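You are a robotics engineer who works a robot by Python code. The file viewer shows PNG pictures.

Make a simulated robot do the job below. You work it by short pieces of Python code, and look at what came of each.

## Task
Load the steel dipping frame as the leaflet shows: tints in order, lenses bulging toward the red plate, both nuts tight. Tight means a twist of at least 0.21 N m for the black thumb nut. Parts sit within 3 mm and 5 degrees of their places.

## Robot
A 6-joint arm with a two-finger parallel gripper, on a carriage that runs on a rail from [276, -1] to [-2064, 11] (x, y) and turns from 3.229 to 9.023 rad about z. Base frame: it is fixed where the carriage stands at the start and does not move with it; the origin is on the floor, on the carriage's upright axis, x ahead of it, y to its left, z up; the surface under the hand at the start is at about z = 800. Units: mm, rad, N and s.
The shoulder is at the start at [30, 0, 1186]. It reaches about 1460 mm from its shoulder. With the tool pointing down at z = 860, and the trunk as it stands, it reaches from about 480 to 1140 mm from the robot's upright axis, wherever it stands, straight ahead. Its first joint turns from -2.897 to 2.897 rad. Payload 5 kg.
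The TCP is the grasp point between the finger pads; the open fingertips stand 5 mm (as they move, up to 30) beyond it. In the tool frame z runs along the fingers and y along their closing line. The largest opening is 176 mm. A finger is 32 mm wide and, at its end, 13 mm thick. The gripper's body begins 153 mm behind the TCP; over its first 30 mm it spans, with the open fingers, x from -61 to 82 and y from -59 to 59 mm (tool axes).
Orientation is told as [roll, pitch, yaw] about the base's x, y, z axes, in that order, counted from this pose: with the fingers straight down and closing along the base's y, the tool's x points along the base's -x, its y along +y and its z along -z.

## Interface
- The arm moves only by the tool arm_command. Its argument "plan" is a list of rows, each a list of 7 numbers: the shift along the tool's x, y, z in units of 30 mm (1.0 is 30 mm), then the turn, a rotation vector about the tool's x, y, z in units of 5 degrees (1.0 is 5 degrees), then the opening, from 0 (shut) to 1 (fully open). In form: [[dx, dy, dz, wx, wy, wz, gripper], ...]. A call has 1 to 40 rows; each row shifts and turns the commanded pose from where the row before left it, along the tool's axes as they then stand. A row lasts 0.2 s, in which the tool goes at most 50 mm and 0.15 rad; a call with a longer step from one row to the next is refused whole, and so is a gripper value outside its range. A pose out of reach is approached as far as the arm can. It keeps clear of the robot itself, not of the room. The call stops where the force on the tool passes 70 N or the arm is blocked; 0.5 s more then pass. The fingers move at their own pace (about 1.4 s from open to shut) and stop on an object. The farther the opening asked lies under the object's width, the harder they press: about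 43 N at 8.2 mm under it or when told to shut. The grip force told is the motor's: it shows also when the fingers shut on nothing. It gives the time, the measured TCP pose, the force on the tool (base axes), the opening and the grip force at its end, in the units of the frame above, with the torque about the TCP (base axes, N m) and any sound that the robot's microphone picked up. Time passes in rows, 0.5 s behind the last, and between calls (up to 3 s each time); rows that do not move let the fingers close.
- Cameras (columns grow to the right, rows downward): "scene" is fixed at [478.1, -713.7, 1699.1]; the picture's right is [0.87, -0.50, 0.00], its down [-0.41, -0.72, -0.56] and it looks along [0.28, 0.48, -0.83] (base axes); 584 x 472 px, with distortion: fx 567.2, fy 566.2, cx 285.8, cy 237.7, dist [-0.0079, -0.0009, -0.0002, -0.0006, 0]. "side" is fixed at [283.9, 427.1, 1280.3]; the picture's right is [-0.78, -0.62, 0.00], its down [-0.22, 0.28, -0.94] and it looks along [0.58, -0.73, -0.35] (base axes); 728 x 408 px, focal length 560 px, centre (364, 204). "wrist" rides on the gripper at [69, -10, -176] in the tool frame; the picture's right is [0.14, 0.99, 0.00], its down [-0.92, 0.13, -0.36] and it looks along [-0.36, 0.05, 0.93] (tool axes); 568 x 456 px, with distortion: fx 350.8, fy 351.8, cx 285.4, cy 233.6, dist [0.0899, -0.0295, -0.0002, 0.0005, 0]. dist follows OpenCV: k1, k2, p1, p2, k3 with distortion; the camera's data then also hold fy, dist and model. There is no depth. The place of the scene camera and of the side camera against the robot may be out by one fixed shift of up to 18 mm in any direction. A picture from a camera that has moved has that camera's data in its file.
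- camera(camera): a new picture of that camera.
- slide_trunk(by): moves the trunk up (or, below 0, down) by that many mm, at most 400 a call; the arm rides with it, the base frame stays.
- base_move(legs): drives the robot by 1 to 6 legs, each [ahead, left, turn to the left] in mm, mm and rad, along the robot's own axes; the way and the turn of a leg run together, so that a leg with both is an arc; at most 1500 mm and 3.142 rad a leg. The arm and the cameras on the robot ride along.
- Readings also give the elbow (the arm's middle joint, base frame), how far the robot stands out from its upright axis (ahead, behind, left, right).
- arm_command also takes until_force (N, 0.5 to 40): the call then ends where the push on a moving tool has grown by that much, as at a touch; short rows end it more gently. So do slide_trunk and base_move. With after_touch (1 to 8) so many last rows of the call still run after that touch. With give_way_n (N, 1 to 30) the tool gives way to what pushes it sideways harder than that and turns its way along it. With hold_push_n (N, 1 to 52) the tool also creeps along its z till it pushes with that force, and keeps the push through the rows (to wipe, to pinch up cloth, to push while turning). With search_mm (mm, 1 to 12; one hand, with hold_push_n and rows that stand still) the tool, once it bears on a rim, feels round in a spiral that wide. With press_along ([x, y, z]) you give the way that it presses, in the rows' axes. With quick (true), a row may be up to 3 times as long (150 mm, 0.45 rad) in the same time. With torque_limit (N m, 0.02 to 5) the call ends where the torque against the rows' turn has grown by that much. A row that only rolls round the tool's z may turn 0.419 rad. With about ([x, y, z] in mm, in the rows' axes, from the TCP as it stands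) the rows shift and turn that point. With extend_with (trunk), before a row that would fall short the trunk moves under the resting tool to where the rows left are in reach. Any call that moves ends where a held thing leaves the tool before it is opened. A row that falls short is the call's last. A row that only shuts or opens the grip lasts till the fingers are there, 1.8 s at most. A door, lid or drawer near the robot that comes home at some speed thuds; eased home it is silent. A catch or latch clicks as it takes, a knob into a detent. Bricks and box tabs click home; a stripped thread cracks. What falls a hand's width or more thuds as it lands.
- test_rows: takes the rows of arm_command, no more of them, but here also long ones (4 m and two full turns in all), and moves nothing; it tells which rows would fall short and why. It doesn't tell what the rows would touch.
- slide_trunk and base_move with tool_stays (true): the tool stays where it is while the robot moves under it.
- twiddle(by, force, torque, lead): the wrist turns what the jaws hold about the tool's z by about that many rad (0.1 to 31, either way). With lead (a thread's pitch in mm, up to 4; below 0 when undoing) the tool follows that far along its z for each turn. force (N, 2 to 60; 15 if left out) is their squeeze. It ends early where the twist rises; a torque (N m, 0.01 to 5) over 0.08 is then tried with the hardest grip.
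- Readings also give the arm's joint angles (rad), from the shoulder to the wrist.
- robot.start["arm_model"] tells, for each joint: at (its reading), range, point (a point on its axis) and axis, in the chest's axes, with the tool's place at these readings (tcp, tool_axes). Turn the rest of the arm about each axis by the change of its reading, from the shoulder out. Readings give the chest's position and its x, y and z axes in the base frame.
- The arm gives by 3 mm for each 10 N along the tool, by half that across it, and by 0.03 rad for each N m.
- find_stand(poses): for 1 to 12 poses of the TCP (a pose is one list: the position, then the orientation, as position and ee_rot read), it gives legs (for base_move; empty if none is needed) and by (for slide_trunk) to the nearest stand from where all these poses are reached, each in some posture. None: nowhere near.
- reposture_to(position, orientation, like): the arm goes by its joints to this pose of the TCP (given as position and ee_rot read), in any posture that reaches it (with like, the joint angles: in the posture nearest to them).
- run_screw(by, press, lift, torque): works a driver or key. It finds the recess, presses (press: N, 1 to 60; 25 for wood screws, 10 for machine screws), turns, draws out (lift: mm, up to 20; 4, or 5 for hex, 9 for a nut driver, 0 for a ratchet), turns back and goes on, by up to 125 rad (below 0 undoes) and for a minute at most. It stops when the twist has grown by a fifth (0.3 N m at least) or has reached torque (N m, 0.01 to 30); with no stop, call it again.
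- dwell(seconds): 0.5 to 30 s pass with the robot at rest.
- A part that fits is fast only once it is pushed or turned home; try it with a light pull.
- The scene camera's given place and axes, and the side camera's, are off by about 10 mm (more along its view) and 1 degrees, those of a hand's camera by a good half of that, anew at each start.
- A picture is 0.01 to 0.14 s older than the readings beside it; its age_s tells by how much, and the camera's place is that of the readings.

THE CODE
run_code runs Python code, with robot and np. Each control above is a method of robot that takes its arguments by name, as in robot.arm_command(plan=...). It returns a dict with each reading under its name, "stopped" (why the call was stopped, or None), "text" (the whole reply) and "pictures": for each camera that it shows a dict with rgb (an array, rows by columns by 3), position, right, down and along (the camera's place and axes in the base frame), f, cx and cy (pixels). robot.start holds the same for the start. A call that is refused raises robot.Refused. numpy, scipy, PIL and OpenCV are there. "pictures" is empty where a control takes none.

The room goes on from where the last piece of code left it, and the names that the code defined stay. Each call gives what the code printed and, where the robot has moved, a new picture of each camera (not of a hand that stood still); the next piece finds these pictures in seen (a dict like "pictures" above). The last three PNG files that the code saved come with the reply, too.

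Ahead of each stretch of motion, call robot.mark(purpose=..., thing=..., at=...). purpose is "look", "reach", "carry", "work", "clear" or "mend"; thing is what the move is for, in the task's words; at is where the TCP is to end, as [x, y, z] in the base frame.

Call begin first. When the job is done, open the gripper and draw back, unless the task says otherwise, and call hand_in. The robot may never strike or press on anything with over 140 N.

Request:
begin()

```text
The code runs in /workdir/runs/start0.
time: 0.0
position: [833.6, -204.3, 1095.7]
ee_rot: [0.0, 0.002, 0.0]
contact_force: [0.3, -1.0, 0.1]
moment: [0.02, -0.01, 0.02]
opening: 176.2
grip_force: 0.1
joint angles: [0.25, 0.646, 0.0, 1.576, 0.0, 0.922, -0.25]
elbow: [443.3, -104.8, 1677.6]
trunk travel left (down, up): [-153.0, 197.0]
robot x, y, heading: [1.3, -1.8, -0.004]
stands out: [897.0, 2295.0, 356.0, 324.0]
chest position: [0.2, -0.4, 1185.9]
chest axes: [[1.0, 0.0, 0.0], [0.0, 1.0, 0.0], [0.0, 0.0, 1.0]]
at 0 s; pictures: scene, wrist, side
```

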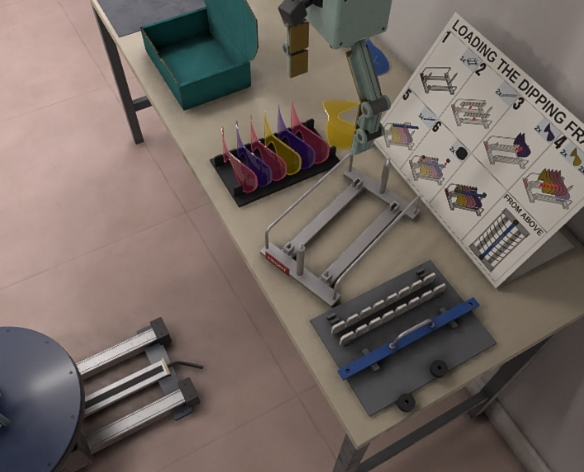

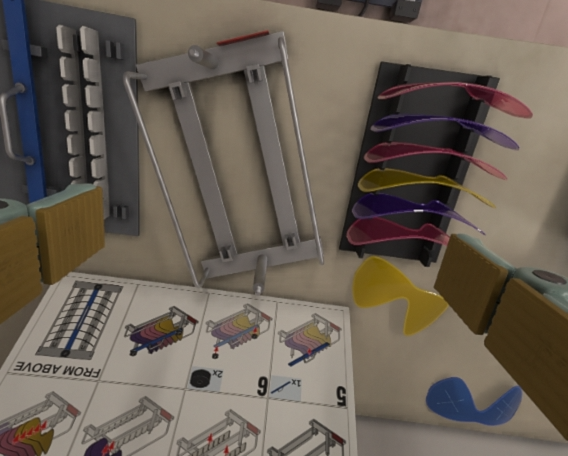

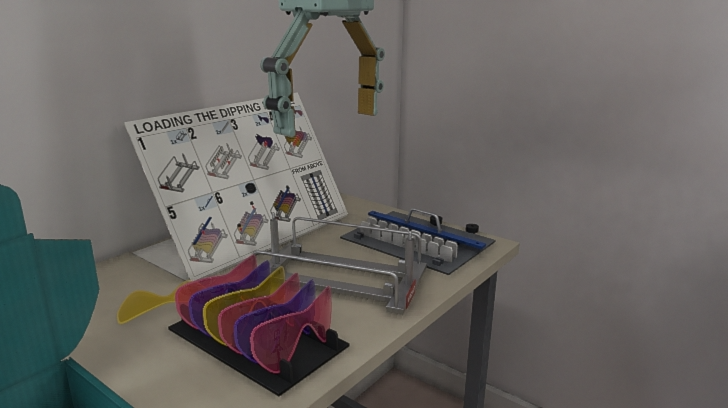

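```python
import cv2, os
from PIL import Image
print(robot.start.keys())
print(robot.start['arm_model'])
P=robot.start['pictures']
for k,v in P.items():
    print(k,{a:b for a,b in v.items() if a!='rgb'}, v['rgb'].shape)
def sv(img,name,box=None,s=3):
    if isinstance(img,dict): img=img['rgb']
    if box is not None:
        x0,y0,x1,y1=box; img=img[y0:y1,x0:x1]
    im=cv2.resize(np.ascontiguousarray(img),None,fx=s,fy=s,interpolation=cv2.INTER_CUBIC)
    Image.fromarray(im).save(name)
sv(P['scene'],'a.png',(360,0,584,300),5)
sv(P['side'],'b.png',(110,80,360,290),6)
sv(P['wrist'],'c.png',None,3)
```

```text
dict_keys(['stopped', 'text', 'time', 'position', 'ee_rot', 'contact_force', 'moment', 'opening', 'grip_force', 'joint angles', 'elbow', 'trunk travel left (down, up)', 'robot x, y, heading', 'stands out', 'chest position', 'chest axes', 'pictures', 'arm_model'])
{'at': [0.24906, 0.64525, 0.0, 1.57551, 0.0, 0.92084, -0.24888], 'range': [[-2.86234, 2.86234], [-1.46608, 2.05949], [0.0, 0.0], [0.03491, 2.56563], [-2.86234, 2.86234], [-2.00713, 2.00713], [-3.00197, 3.00197]], 'point': [[30.0, 0.0, -178.0], [30.0, 0.0, 0.0], [143.6, -28.9, 155.7], [443.5, -105.2, 491.9], [586.0, -141.4, 436.6], [832.8, -204.2, 243.1], [832.8, -204.2, 173.1]], 'axis': [[0.0, 0.0, -1.0], [0.2465, 0.9691, 0.0], [0.0, 0.0, 0.0], [0.2465, 0.9691, 0.0], [0.7715, -0.1962, -0.6052], [0.2464, 0.9692, -0.0001], [0.0, -0.0001, -1.0]], 'slides': [False, False, False, False, False, False, False], 'tcp': [832.8, -204.2, -89.9], 'tool_axes': [[-1.0, 0.0, 0.0], [0.0, 1.0, -0.0001], [0.0, -0.0001, -1.0]]}
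scene {'position': array([ 478.1, -713.7, 1699.1]), 'right': array([ 0.8676, -0.4972,  0.    ]), 'down': array([-0.4128, -0.7204, -0.5572]), 'along': array([ 0.2771,  0.4835, -0.8303]), 'f': 567.2, 'cx': 285.8, 'cy': 237.7, 'fy': 566.2, 'dist': array([-0.0079, -0.0009, -0.0002, -0.0006,  0.    ]), 'model': 'radial', 'age_s': 0.101} (472, 584, 3)
wrist {'position': array([ 764.4, -212.7, 1272.2]), 'right': array([-1.390e-01,  9.903e-01, -1.000e-04]), 'down': array([0.9233, 0.1296, 0.3617]), 'along': array([ 0.3582,  0.0502, -0.9323]), 'f': 350.8, 'cx': 285.4, 'cy': 233.6, 'fy': 351.8, 'dist': array([ 0.0899, -0.0295, -0.0002,  0.0005,  0.    ]), 'model': 'radial', 'age_s': 0.098} (456, 568, 3)
side {'position': array([ 283.9,  427.1, 1280.3]), 'right': array([-0.784 , -0.6208,  0.    ]), 'down': array([-0.219 ,  0.2766, -0.9357]), 'along': array([ 0.5809, -0.7336, -0.3528]), 'f': 560.5, 'cx': 364.0, 'cy': 204.0, 'age_s': 0.082} (408, 728, 3)
at 0 s; pictures: a.png, b.png, c.png
```

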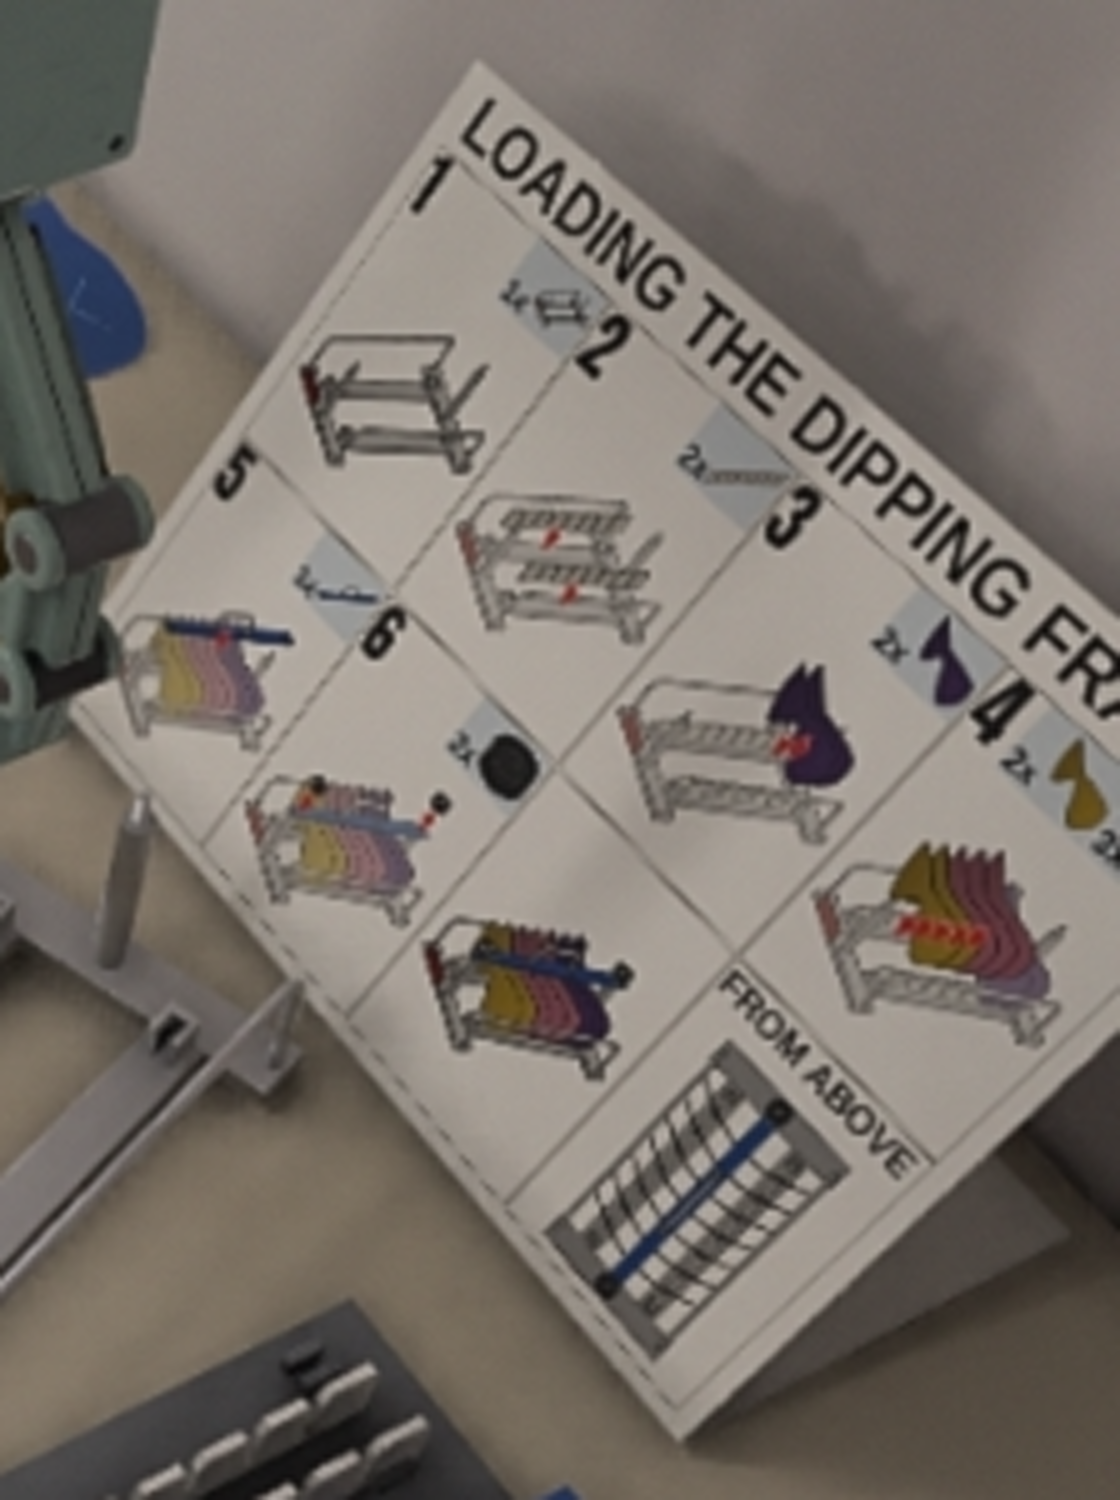

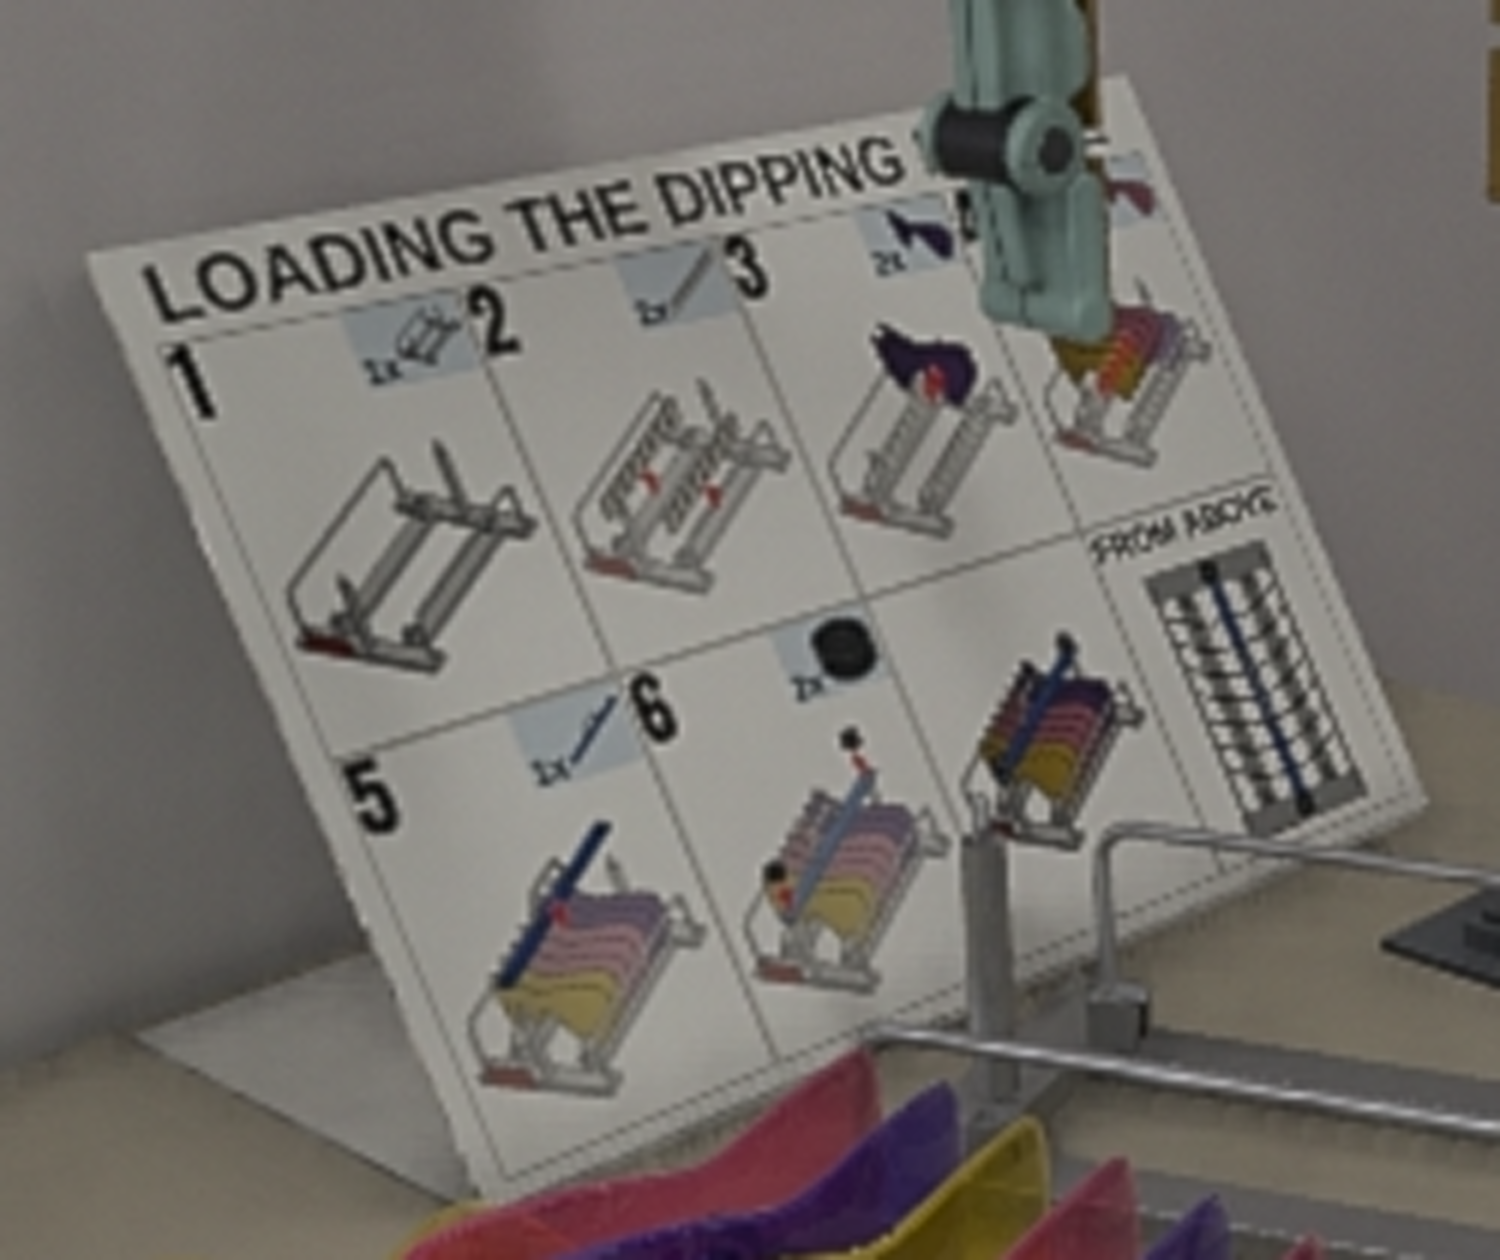

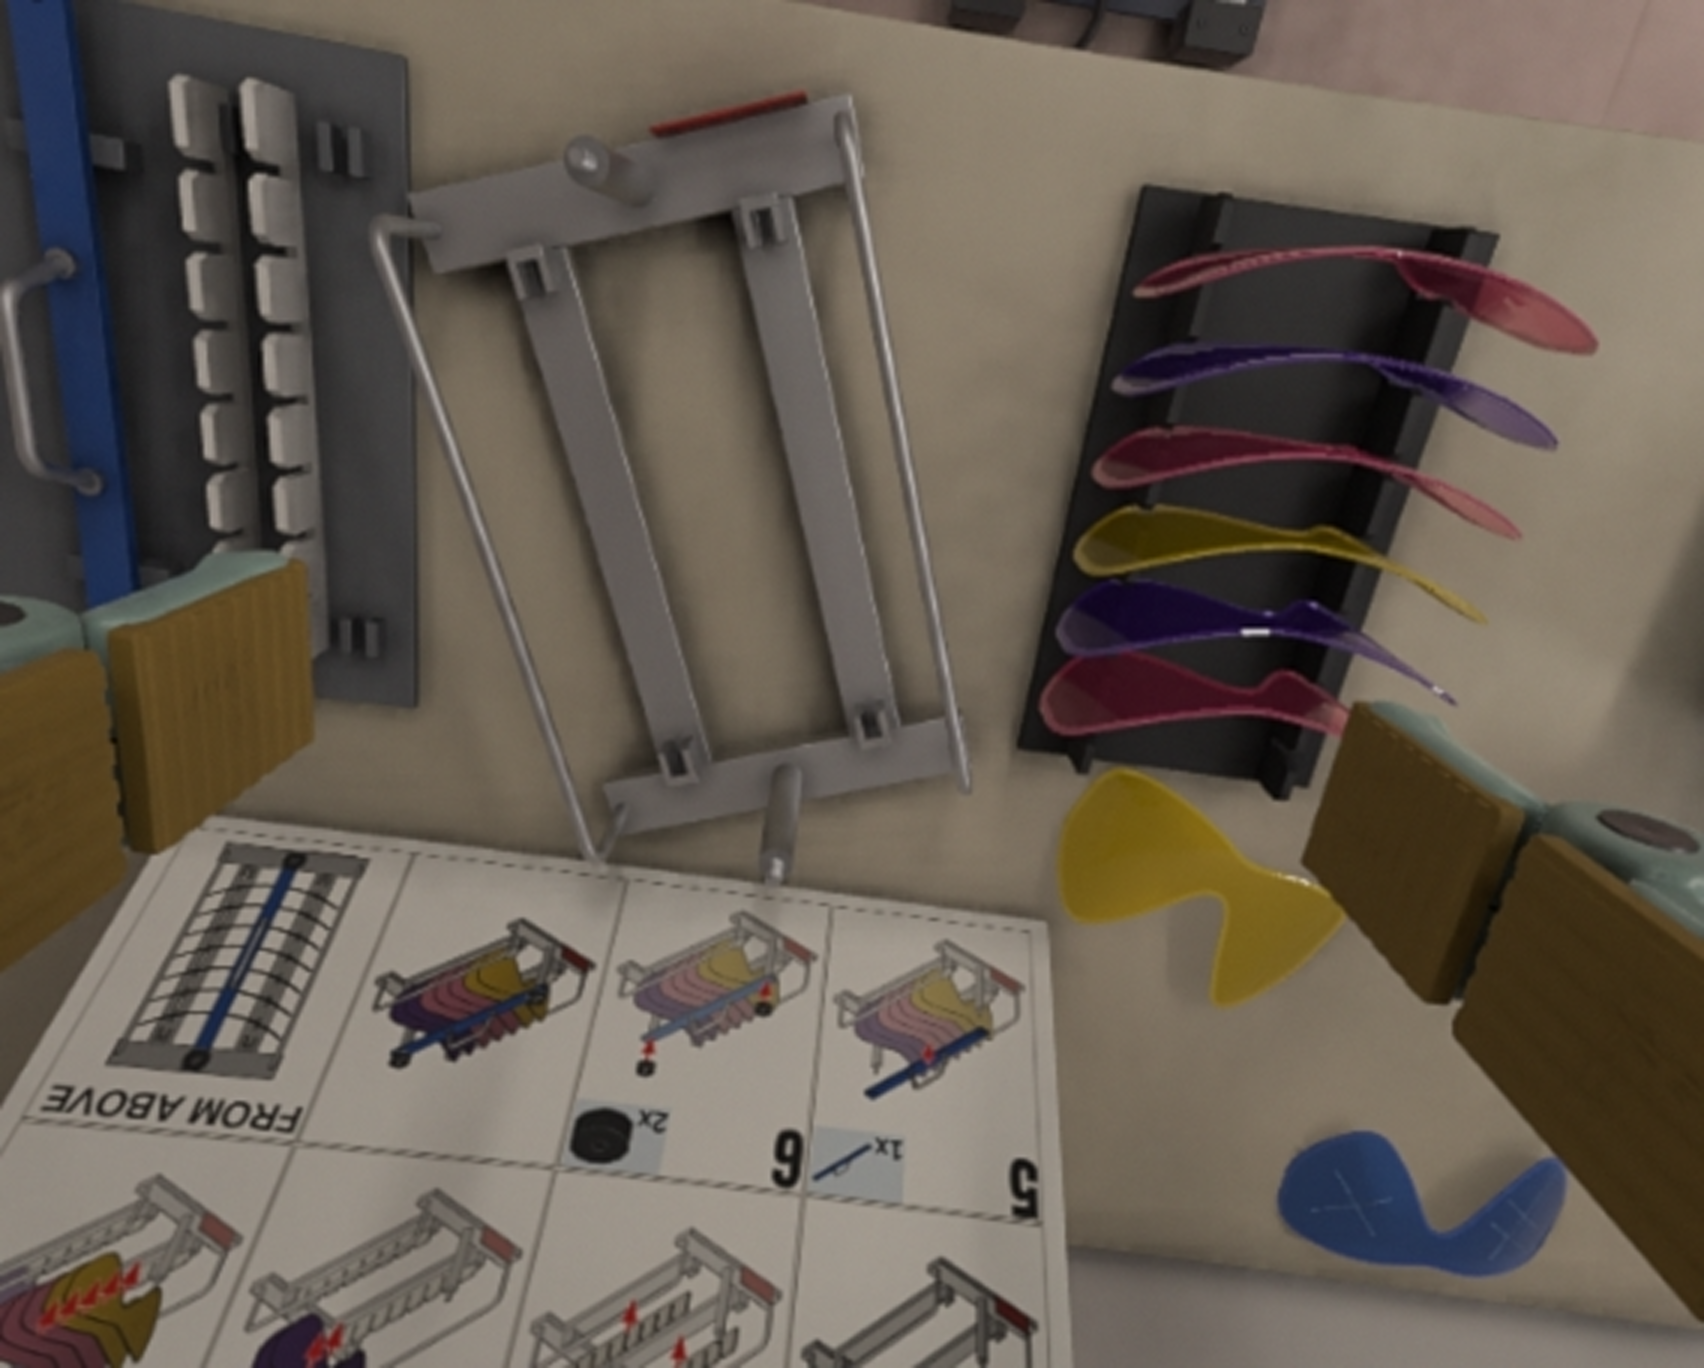

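```python
def shot(cam,n=6):
    acc=[];
    for i in range(n):
        r=robot.camera(camera=cam); p=r['pictures'][cam]; acc.append(p['rgb'].astype(np.float32))
    p=dict(p); p['rgbf']=np.mean(acc,0); p['rgb']=np.clip(p['rgbf']+0.5,0,255).astype(np.uint8); p['r']={k:v for k,v in r.items() if k!='pictures'}
    p['std']=np.std(acc,0).mean()
    return p
S0={c:shot(c,8) for c in ['scene','side','wrist']}
print([S0[c]['std'] for c in S0]); print(S0['wrist']['r'])
def sv(img,name,box=None,s=3,g=1.0):
    if isinstance(img,dict): img=img.get('rgbf',img['rgb'])
    if box is not None:
        x0,y0,x1,y1=box; img=img[y0:y1,x0:x1]
    im=cv2.resize(np.ascontiguousarray(img).astype(np.float32),None,fx=s,fy=s,interpolation=cv2.INTER_CUBIC)
    im=255*(np.clip(im,0,255)/255)**g
    Image.fromarray(im.astype(np.uint8)).save(name)
sv(S0['scene'],'a.png',(295,245,510,425),7,0.7)
sv(S0['side'],'b.png',(320,180,530,300),7,0.7)
sv(S0['side'],'c.png',(105,230,370,408),6,0.7)
```

```text
[np.float32(0.6965109), np.float32(0.69051605), np.float32(5.0873694)]
{'stopped': None, 'text': 'taken', 'taken': ''}
at 0 s; pictures: a.png, b.png, c.png
```

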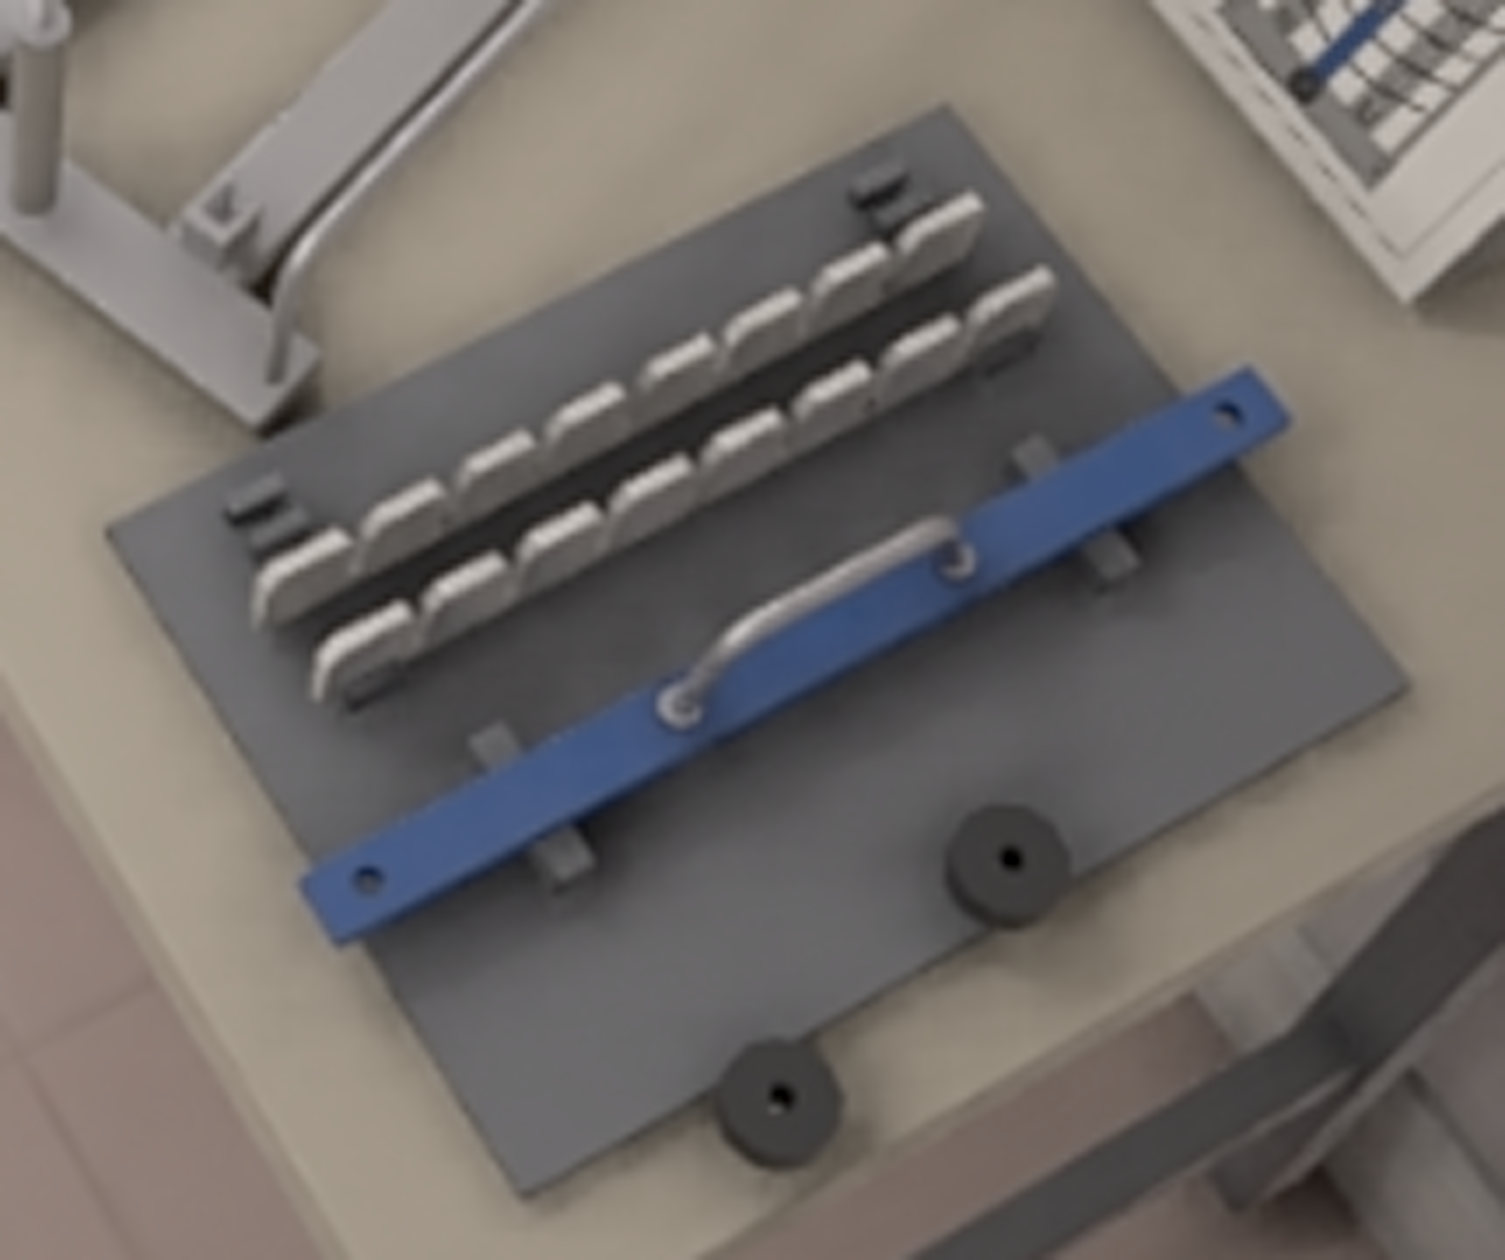

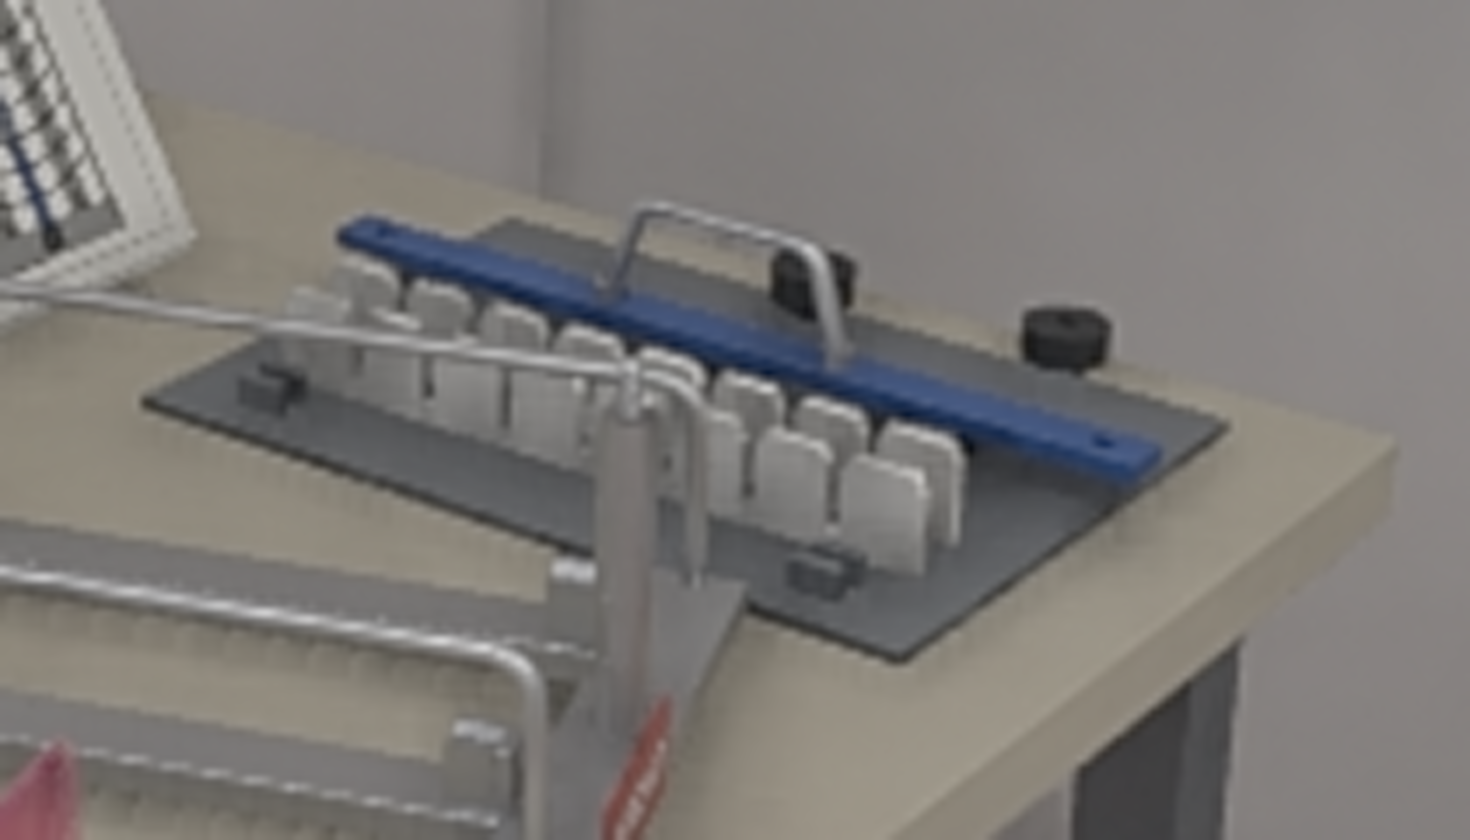

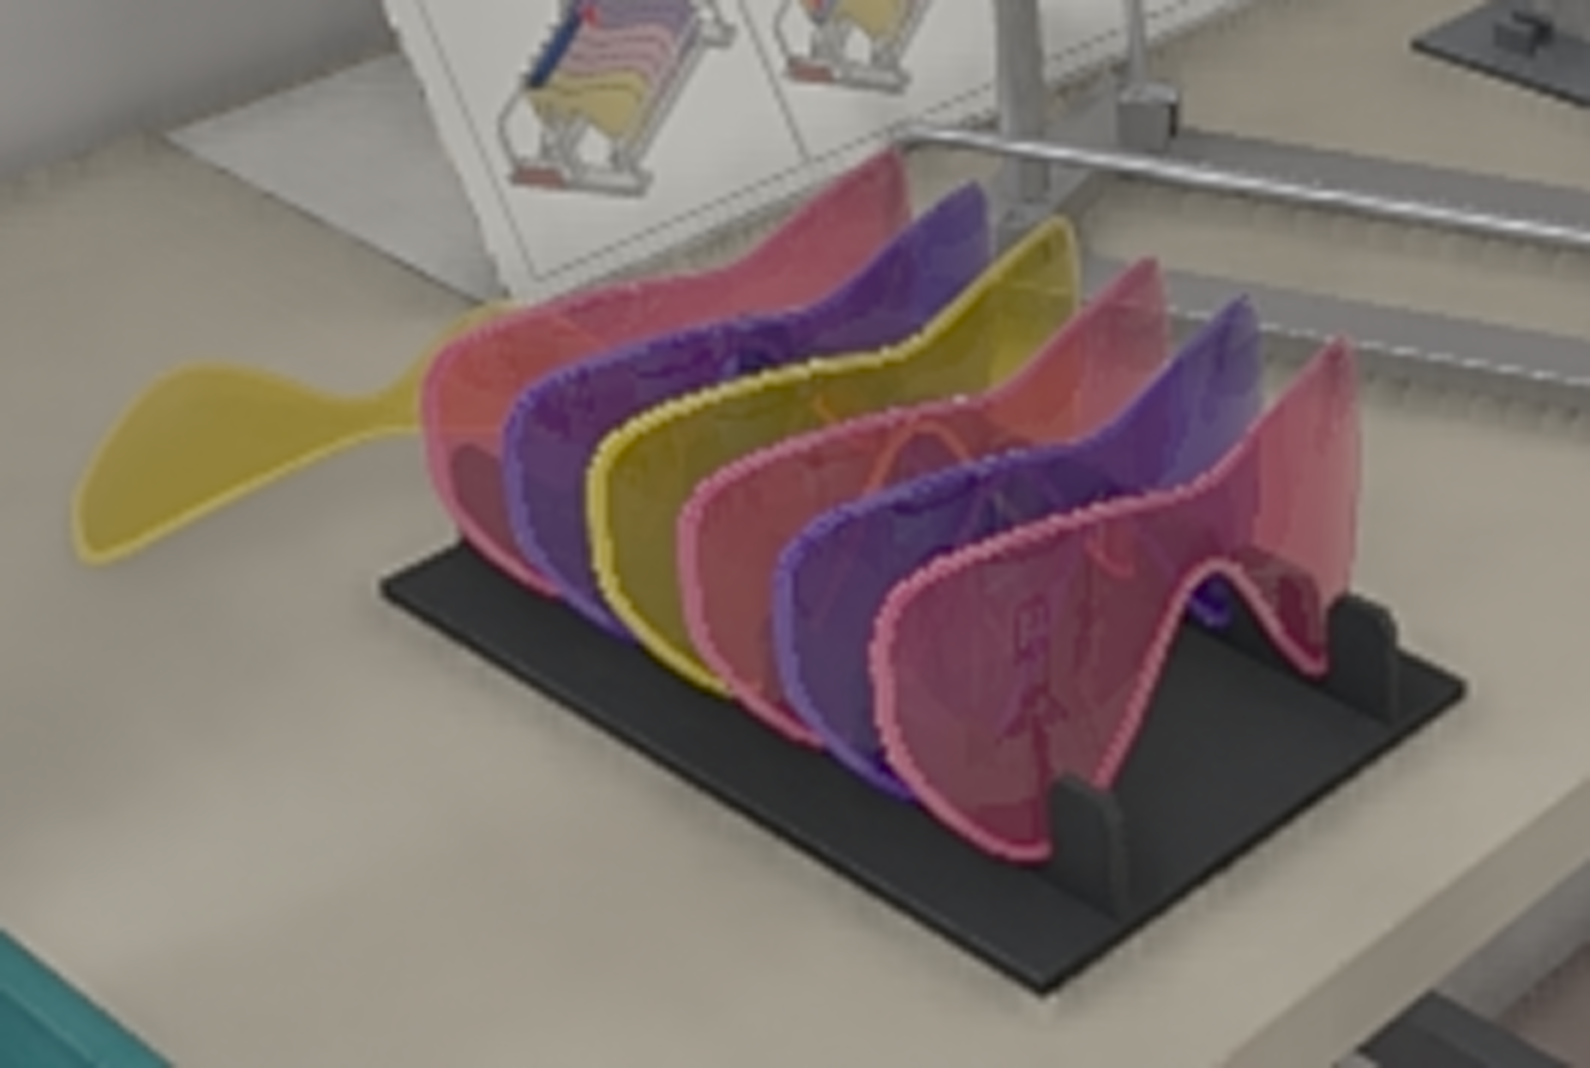

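```python
def rect(p,quad,name,W=1600,H=1100,g=0.8):
    img=p['rgbf']
    M=cv2.getPerspectiveTransform(np.float32(quad),np.float32([[0,0],[W,0],[W,H],[0,H]]))
    im=cv2.warpPerspective(img,M,(W,H),flags=cv2.INTER_LANCZOS4)
    im=255*(np.clip(im,0,255)/255)**g
    Image.fromarray(im.astype(np.uint8)).save(name)
rect(S0['side'],[[124,122],[297.5,92],[347.5,213.5],[190,280]],'a.png')
rect(S0['scene'],[[455,11.5],[625,154],[496,288],[373.5,141.5]],'b.png')
sv(S0['wrist']['rgbf'][::-1,::-1],'c.png',(200,0,568,190),4.5,0.8)
```

```text
at 0 s; pictures: a.png, b.png, c.png
```

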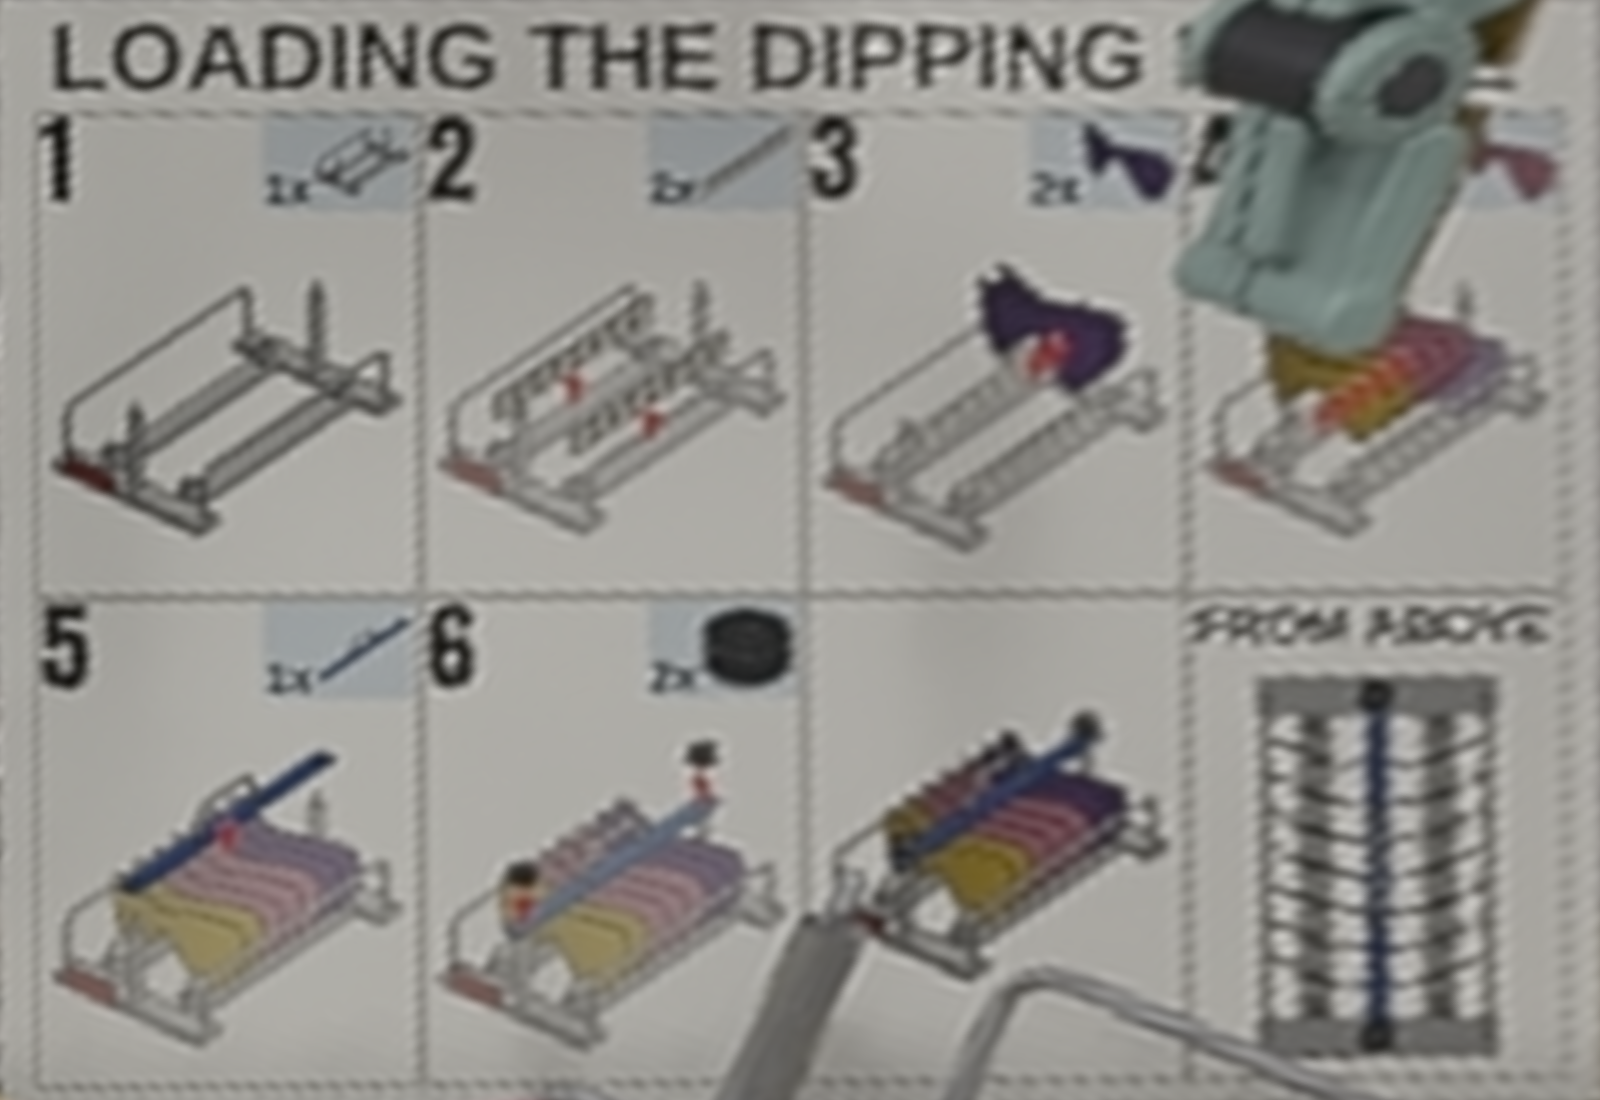

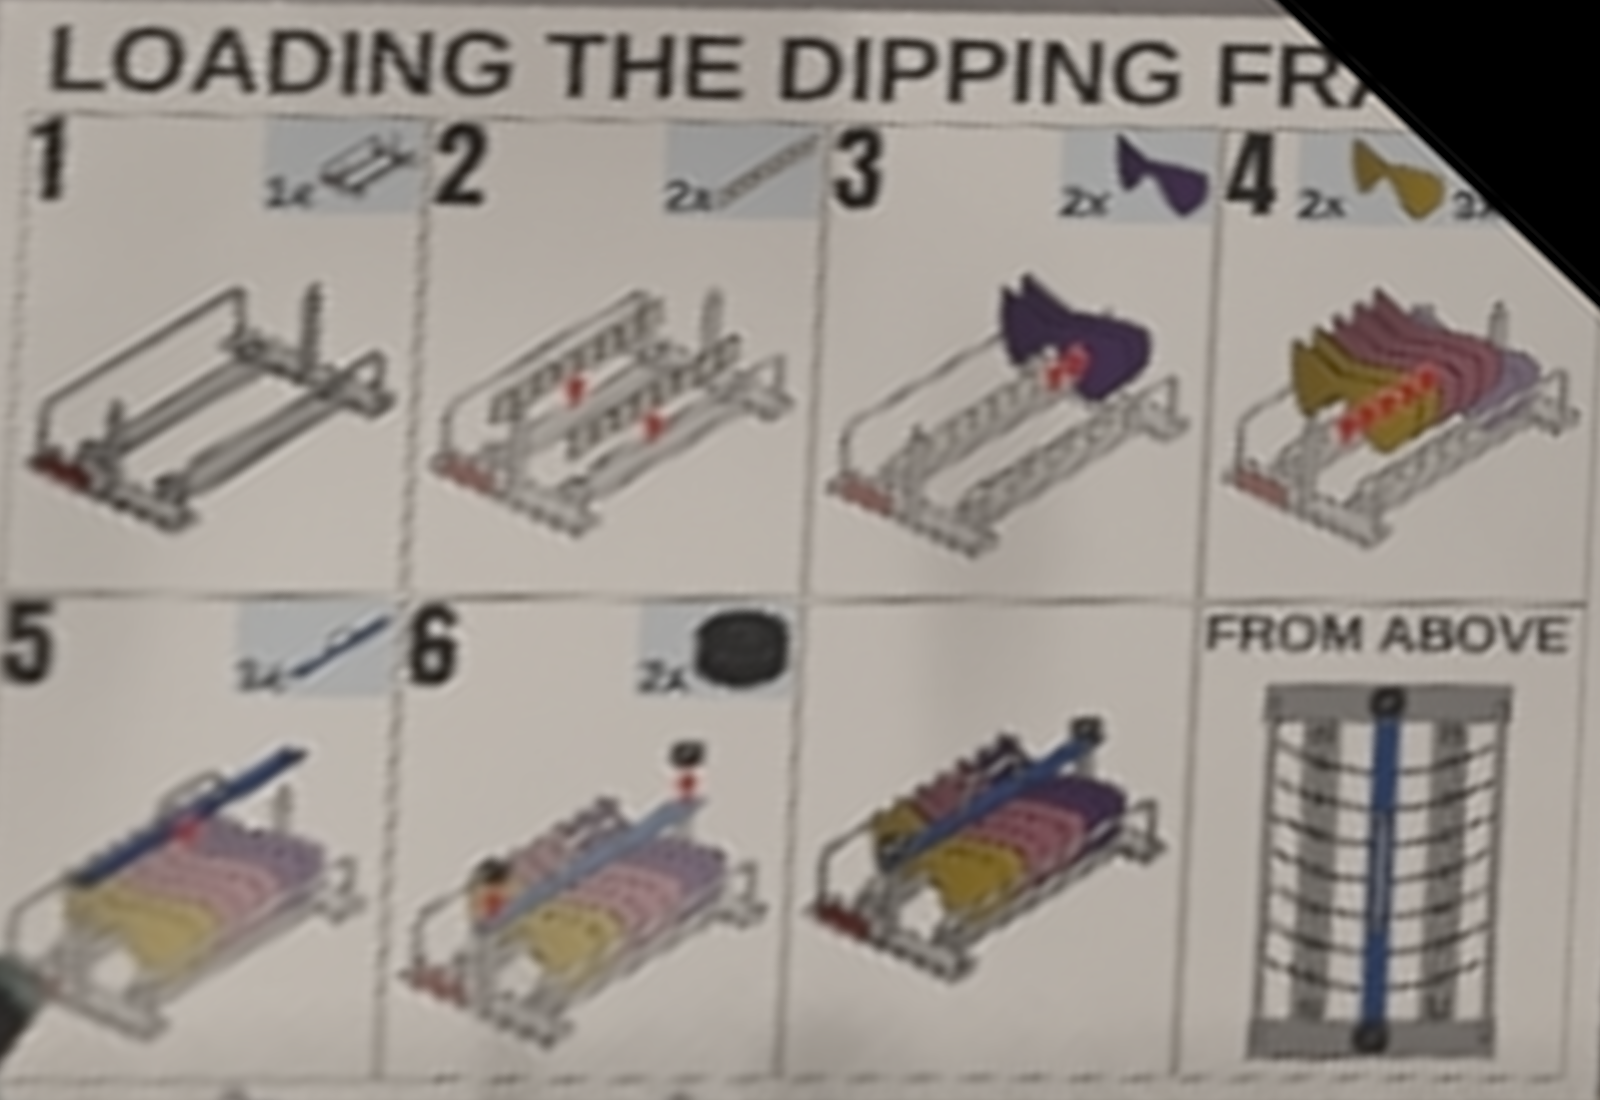

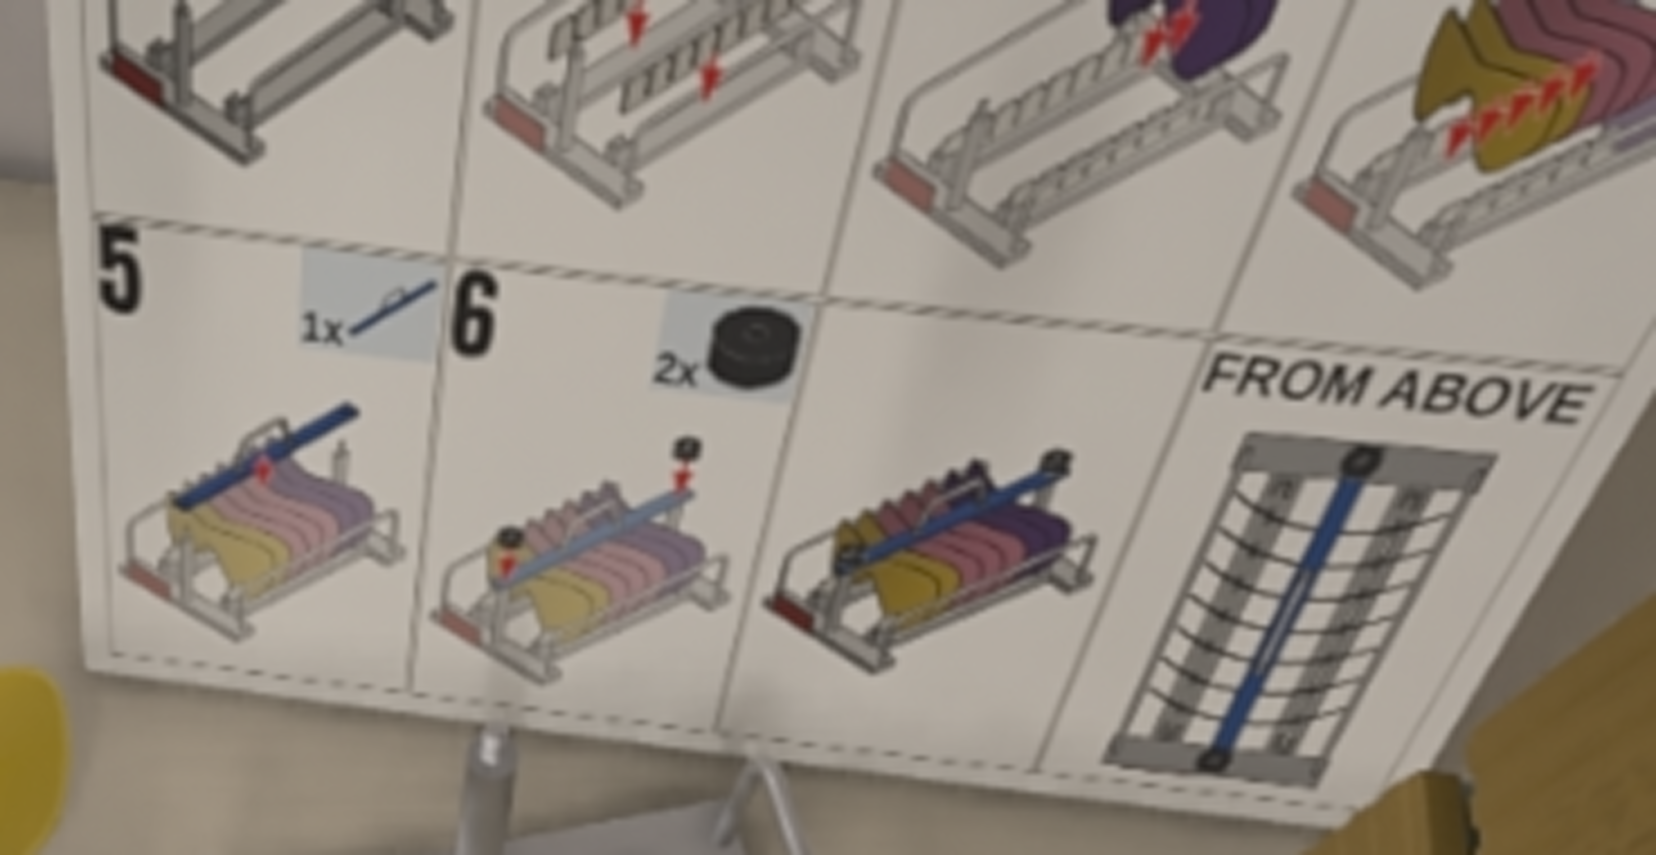

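```python
from scipy.spatial.transform import Rotation as Rot
from scipy.optimize import least_squares
np.set_printoptions(precision=2,suppress=True,linewidth=150)
def svg(img,name,box=None,s=3,g=0.75,step=10,pts=None,lines=None):
    if isinstance(img,dict): img=img.get('rgbf',img['rgb'])
    if box is None: box=(0,0,img.shape[1],img.shape[0])
    x0,y0,x1,y1=[int(v) for v in box]; x0=max(x0,0); y0=max(y0,0); img=img[y0:y1,x0:x1]
    im=cv2.resize(np.ascontiguousarray(img).astype(np.float32),None,fx=s,fy=s,interpolation=cv2.INTER_CUBIC)
    im=np.ascontiguousarray((255*(np.clip(im,0,255)/255)**g).astype(np.uint8))
    T=lambda u,v:(int(round((u-x0+.5)*s-.5)),int(round((v-y0+.5)*s-.5)))
    if step:
        for u in range((x0//step+1)*step,x1,step):
            a=T(u,0)[0]; cv2.line(im,(a,0),(a,8),(255,255,0),1); cv2.putText(im,str(u),(a-12,20),0,0.4,(255,255,0),1)
        for v in range((y0//step+1)*step,y1,step):
            a=T(0,v)[1]; cv2.line(im,(0,a),(8,a),(255,255,0),1); cv2.putText(im,str(v),(10,a+4),0,0.4,(255,255,0),1)
    if lines is not None:
        for L in lines:
            q=np.array([T(*np.clip(p,-3000,3000)) for p in L],np.int32); cv2.polylines(im,[q],False,(0,255,0),1,cv2.LINE_AA)
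    if pts is not None:
        for p in pts:
            cv2.drawMarker(im,T(*np.clip(p,-3000,3000)),(0,255,255),cv2.MARKER_CROSS,9,1)
    if name: Image.fromarray(im).save(name)
    return im
svg(S0['scene'],'a.png',(250,140,430,315),8)
svg(S0['side'],'b.png',(240,205,440,325),8)
svg(S0['wrist'],'c.png',(110,20,340,305),5);
```

```text
at 0 s; pictures: a.png, b.png, c.png
```

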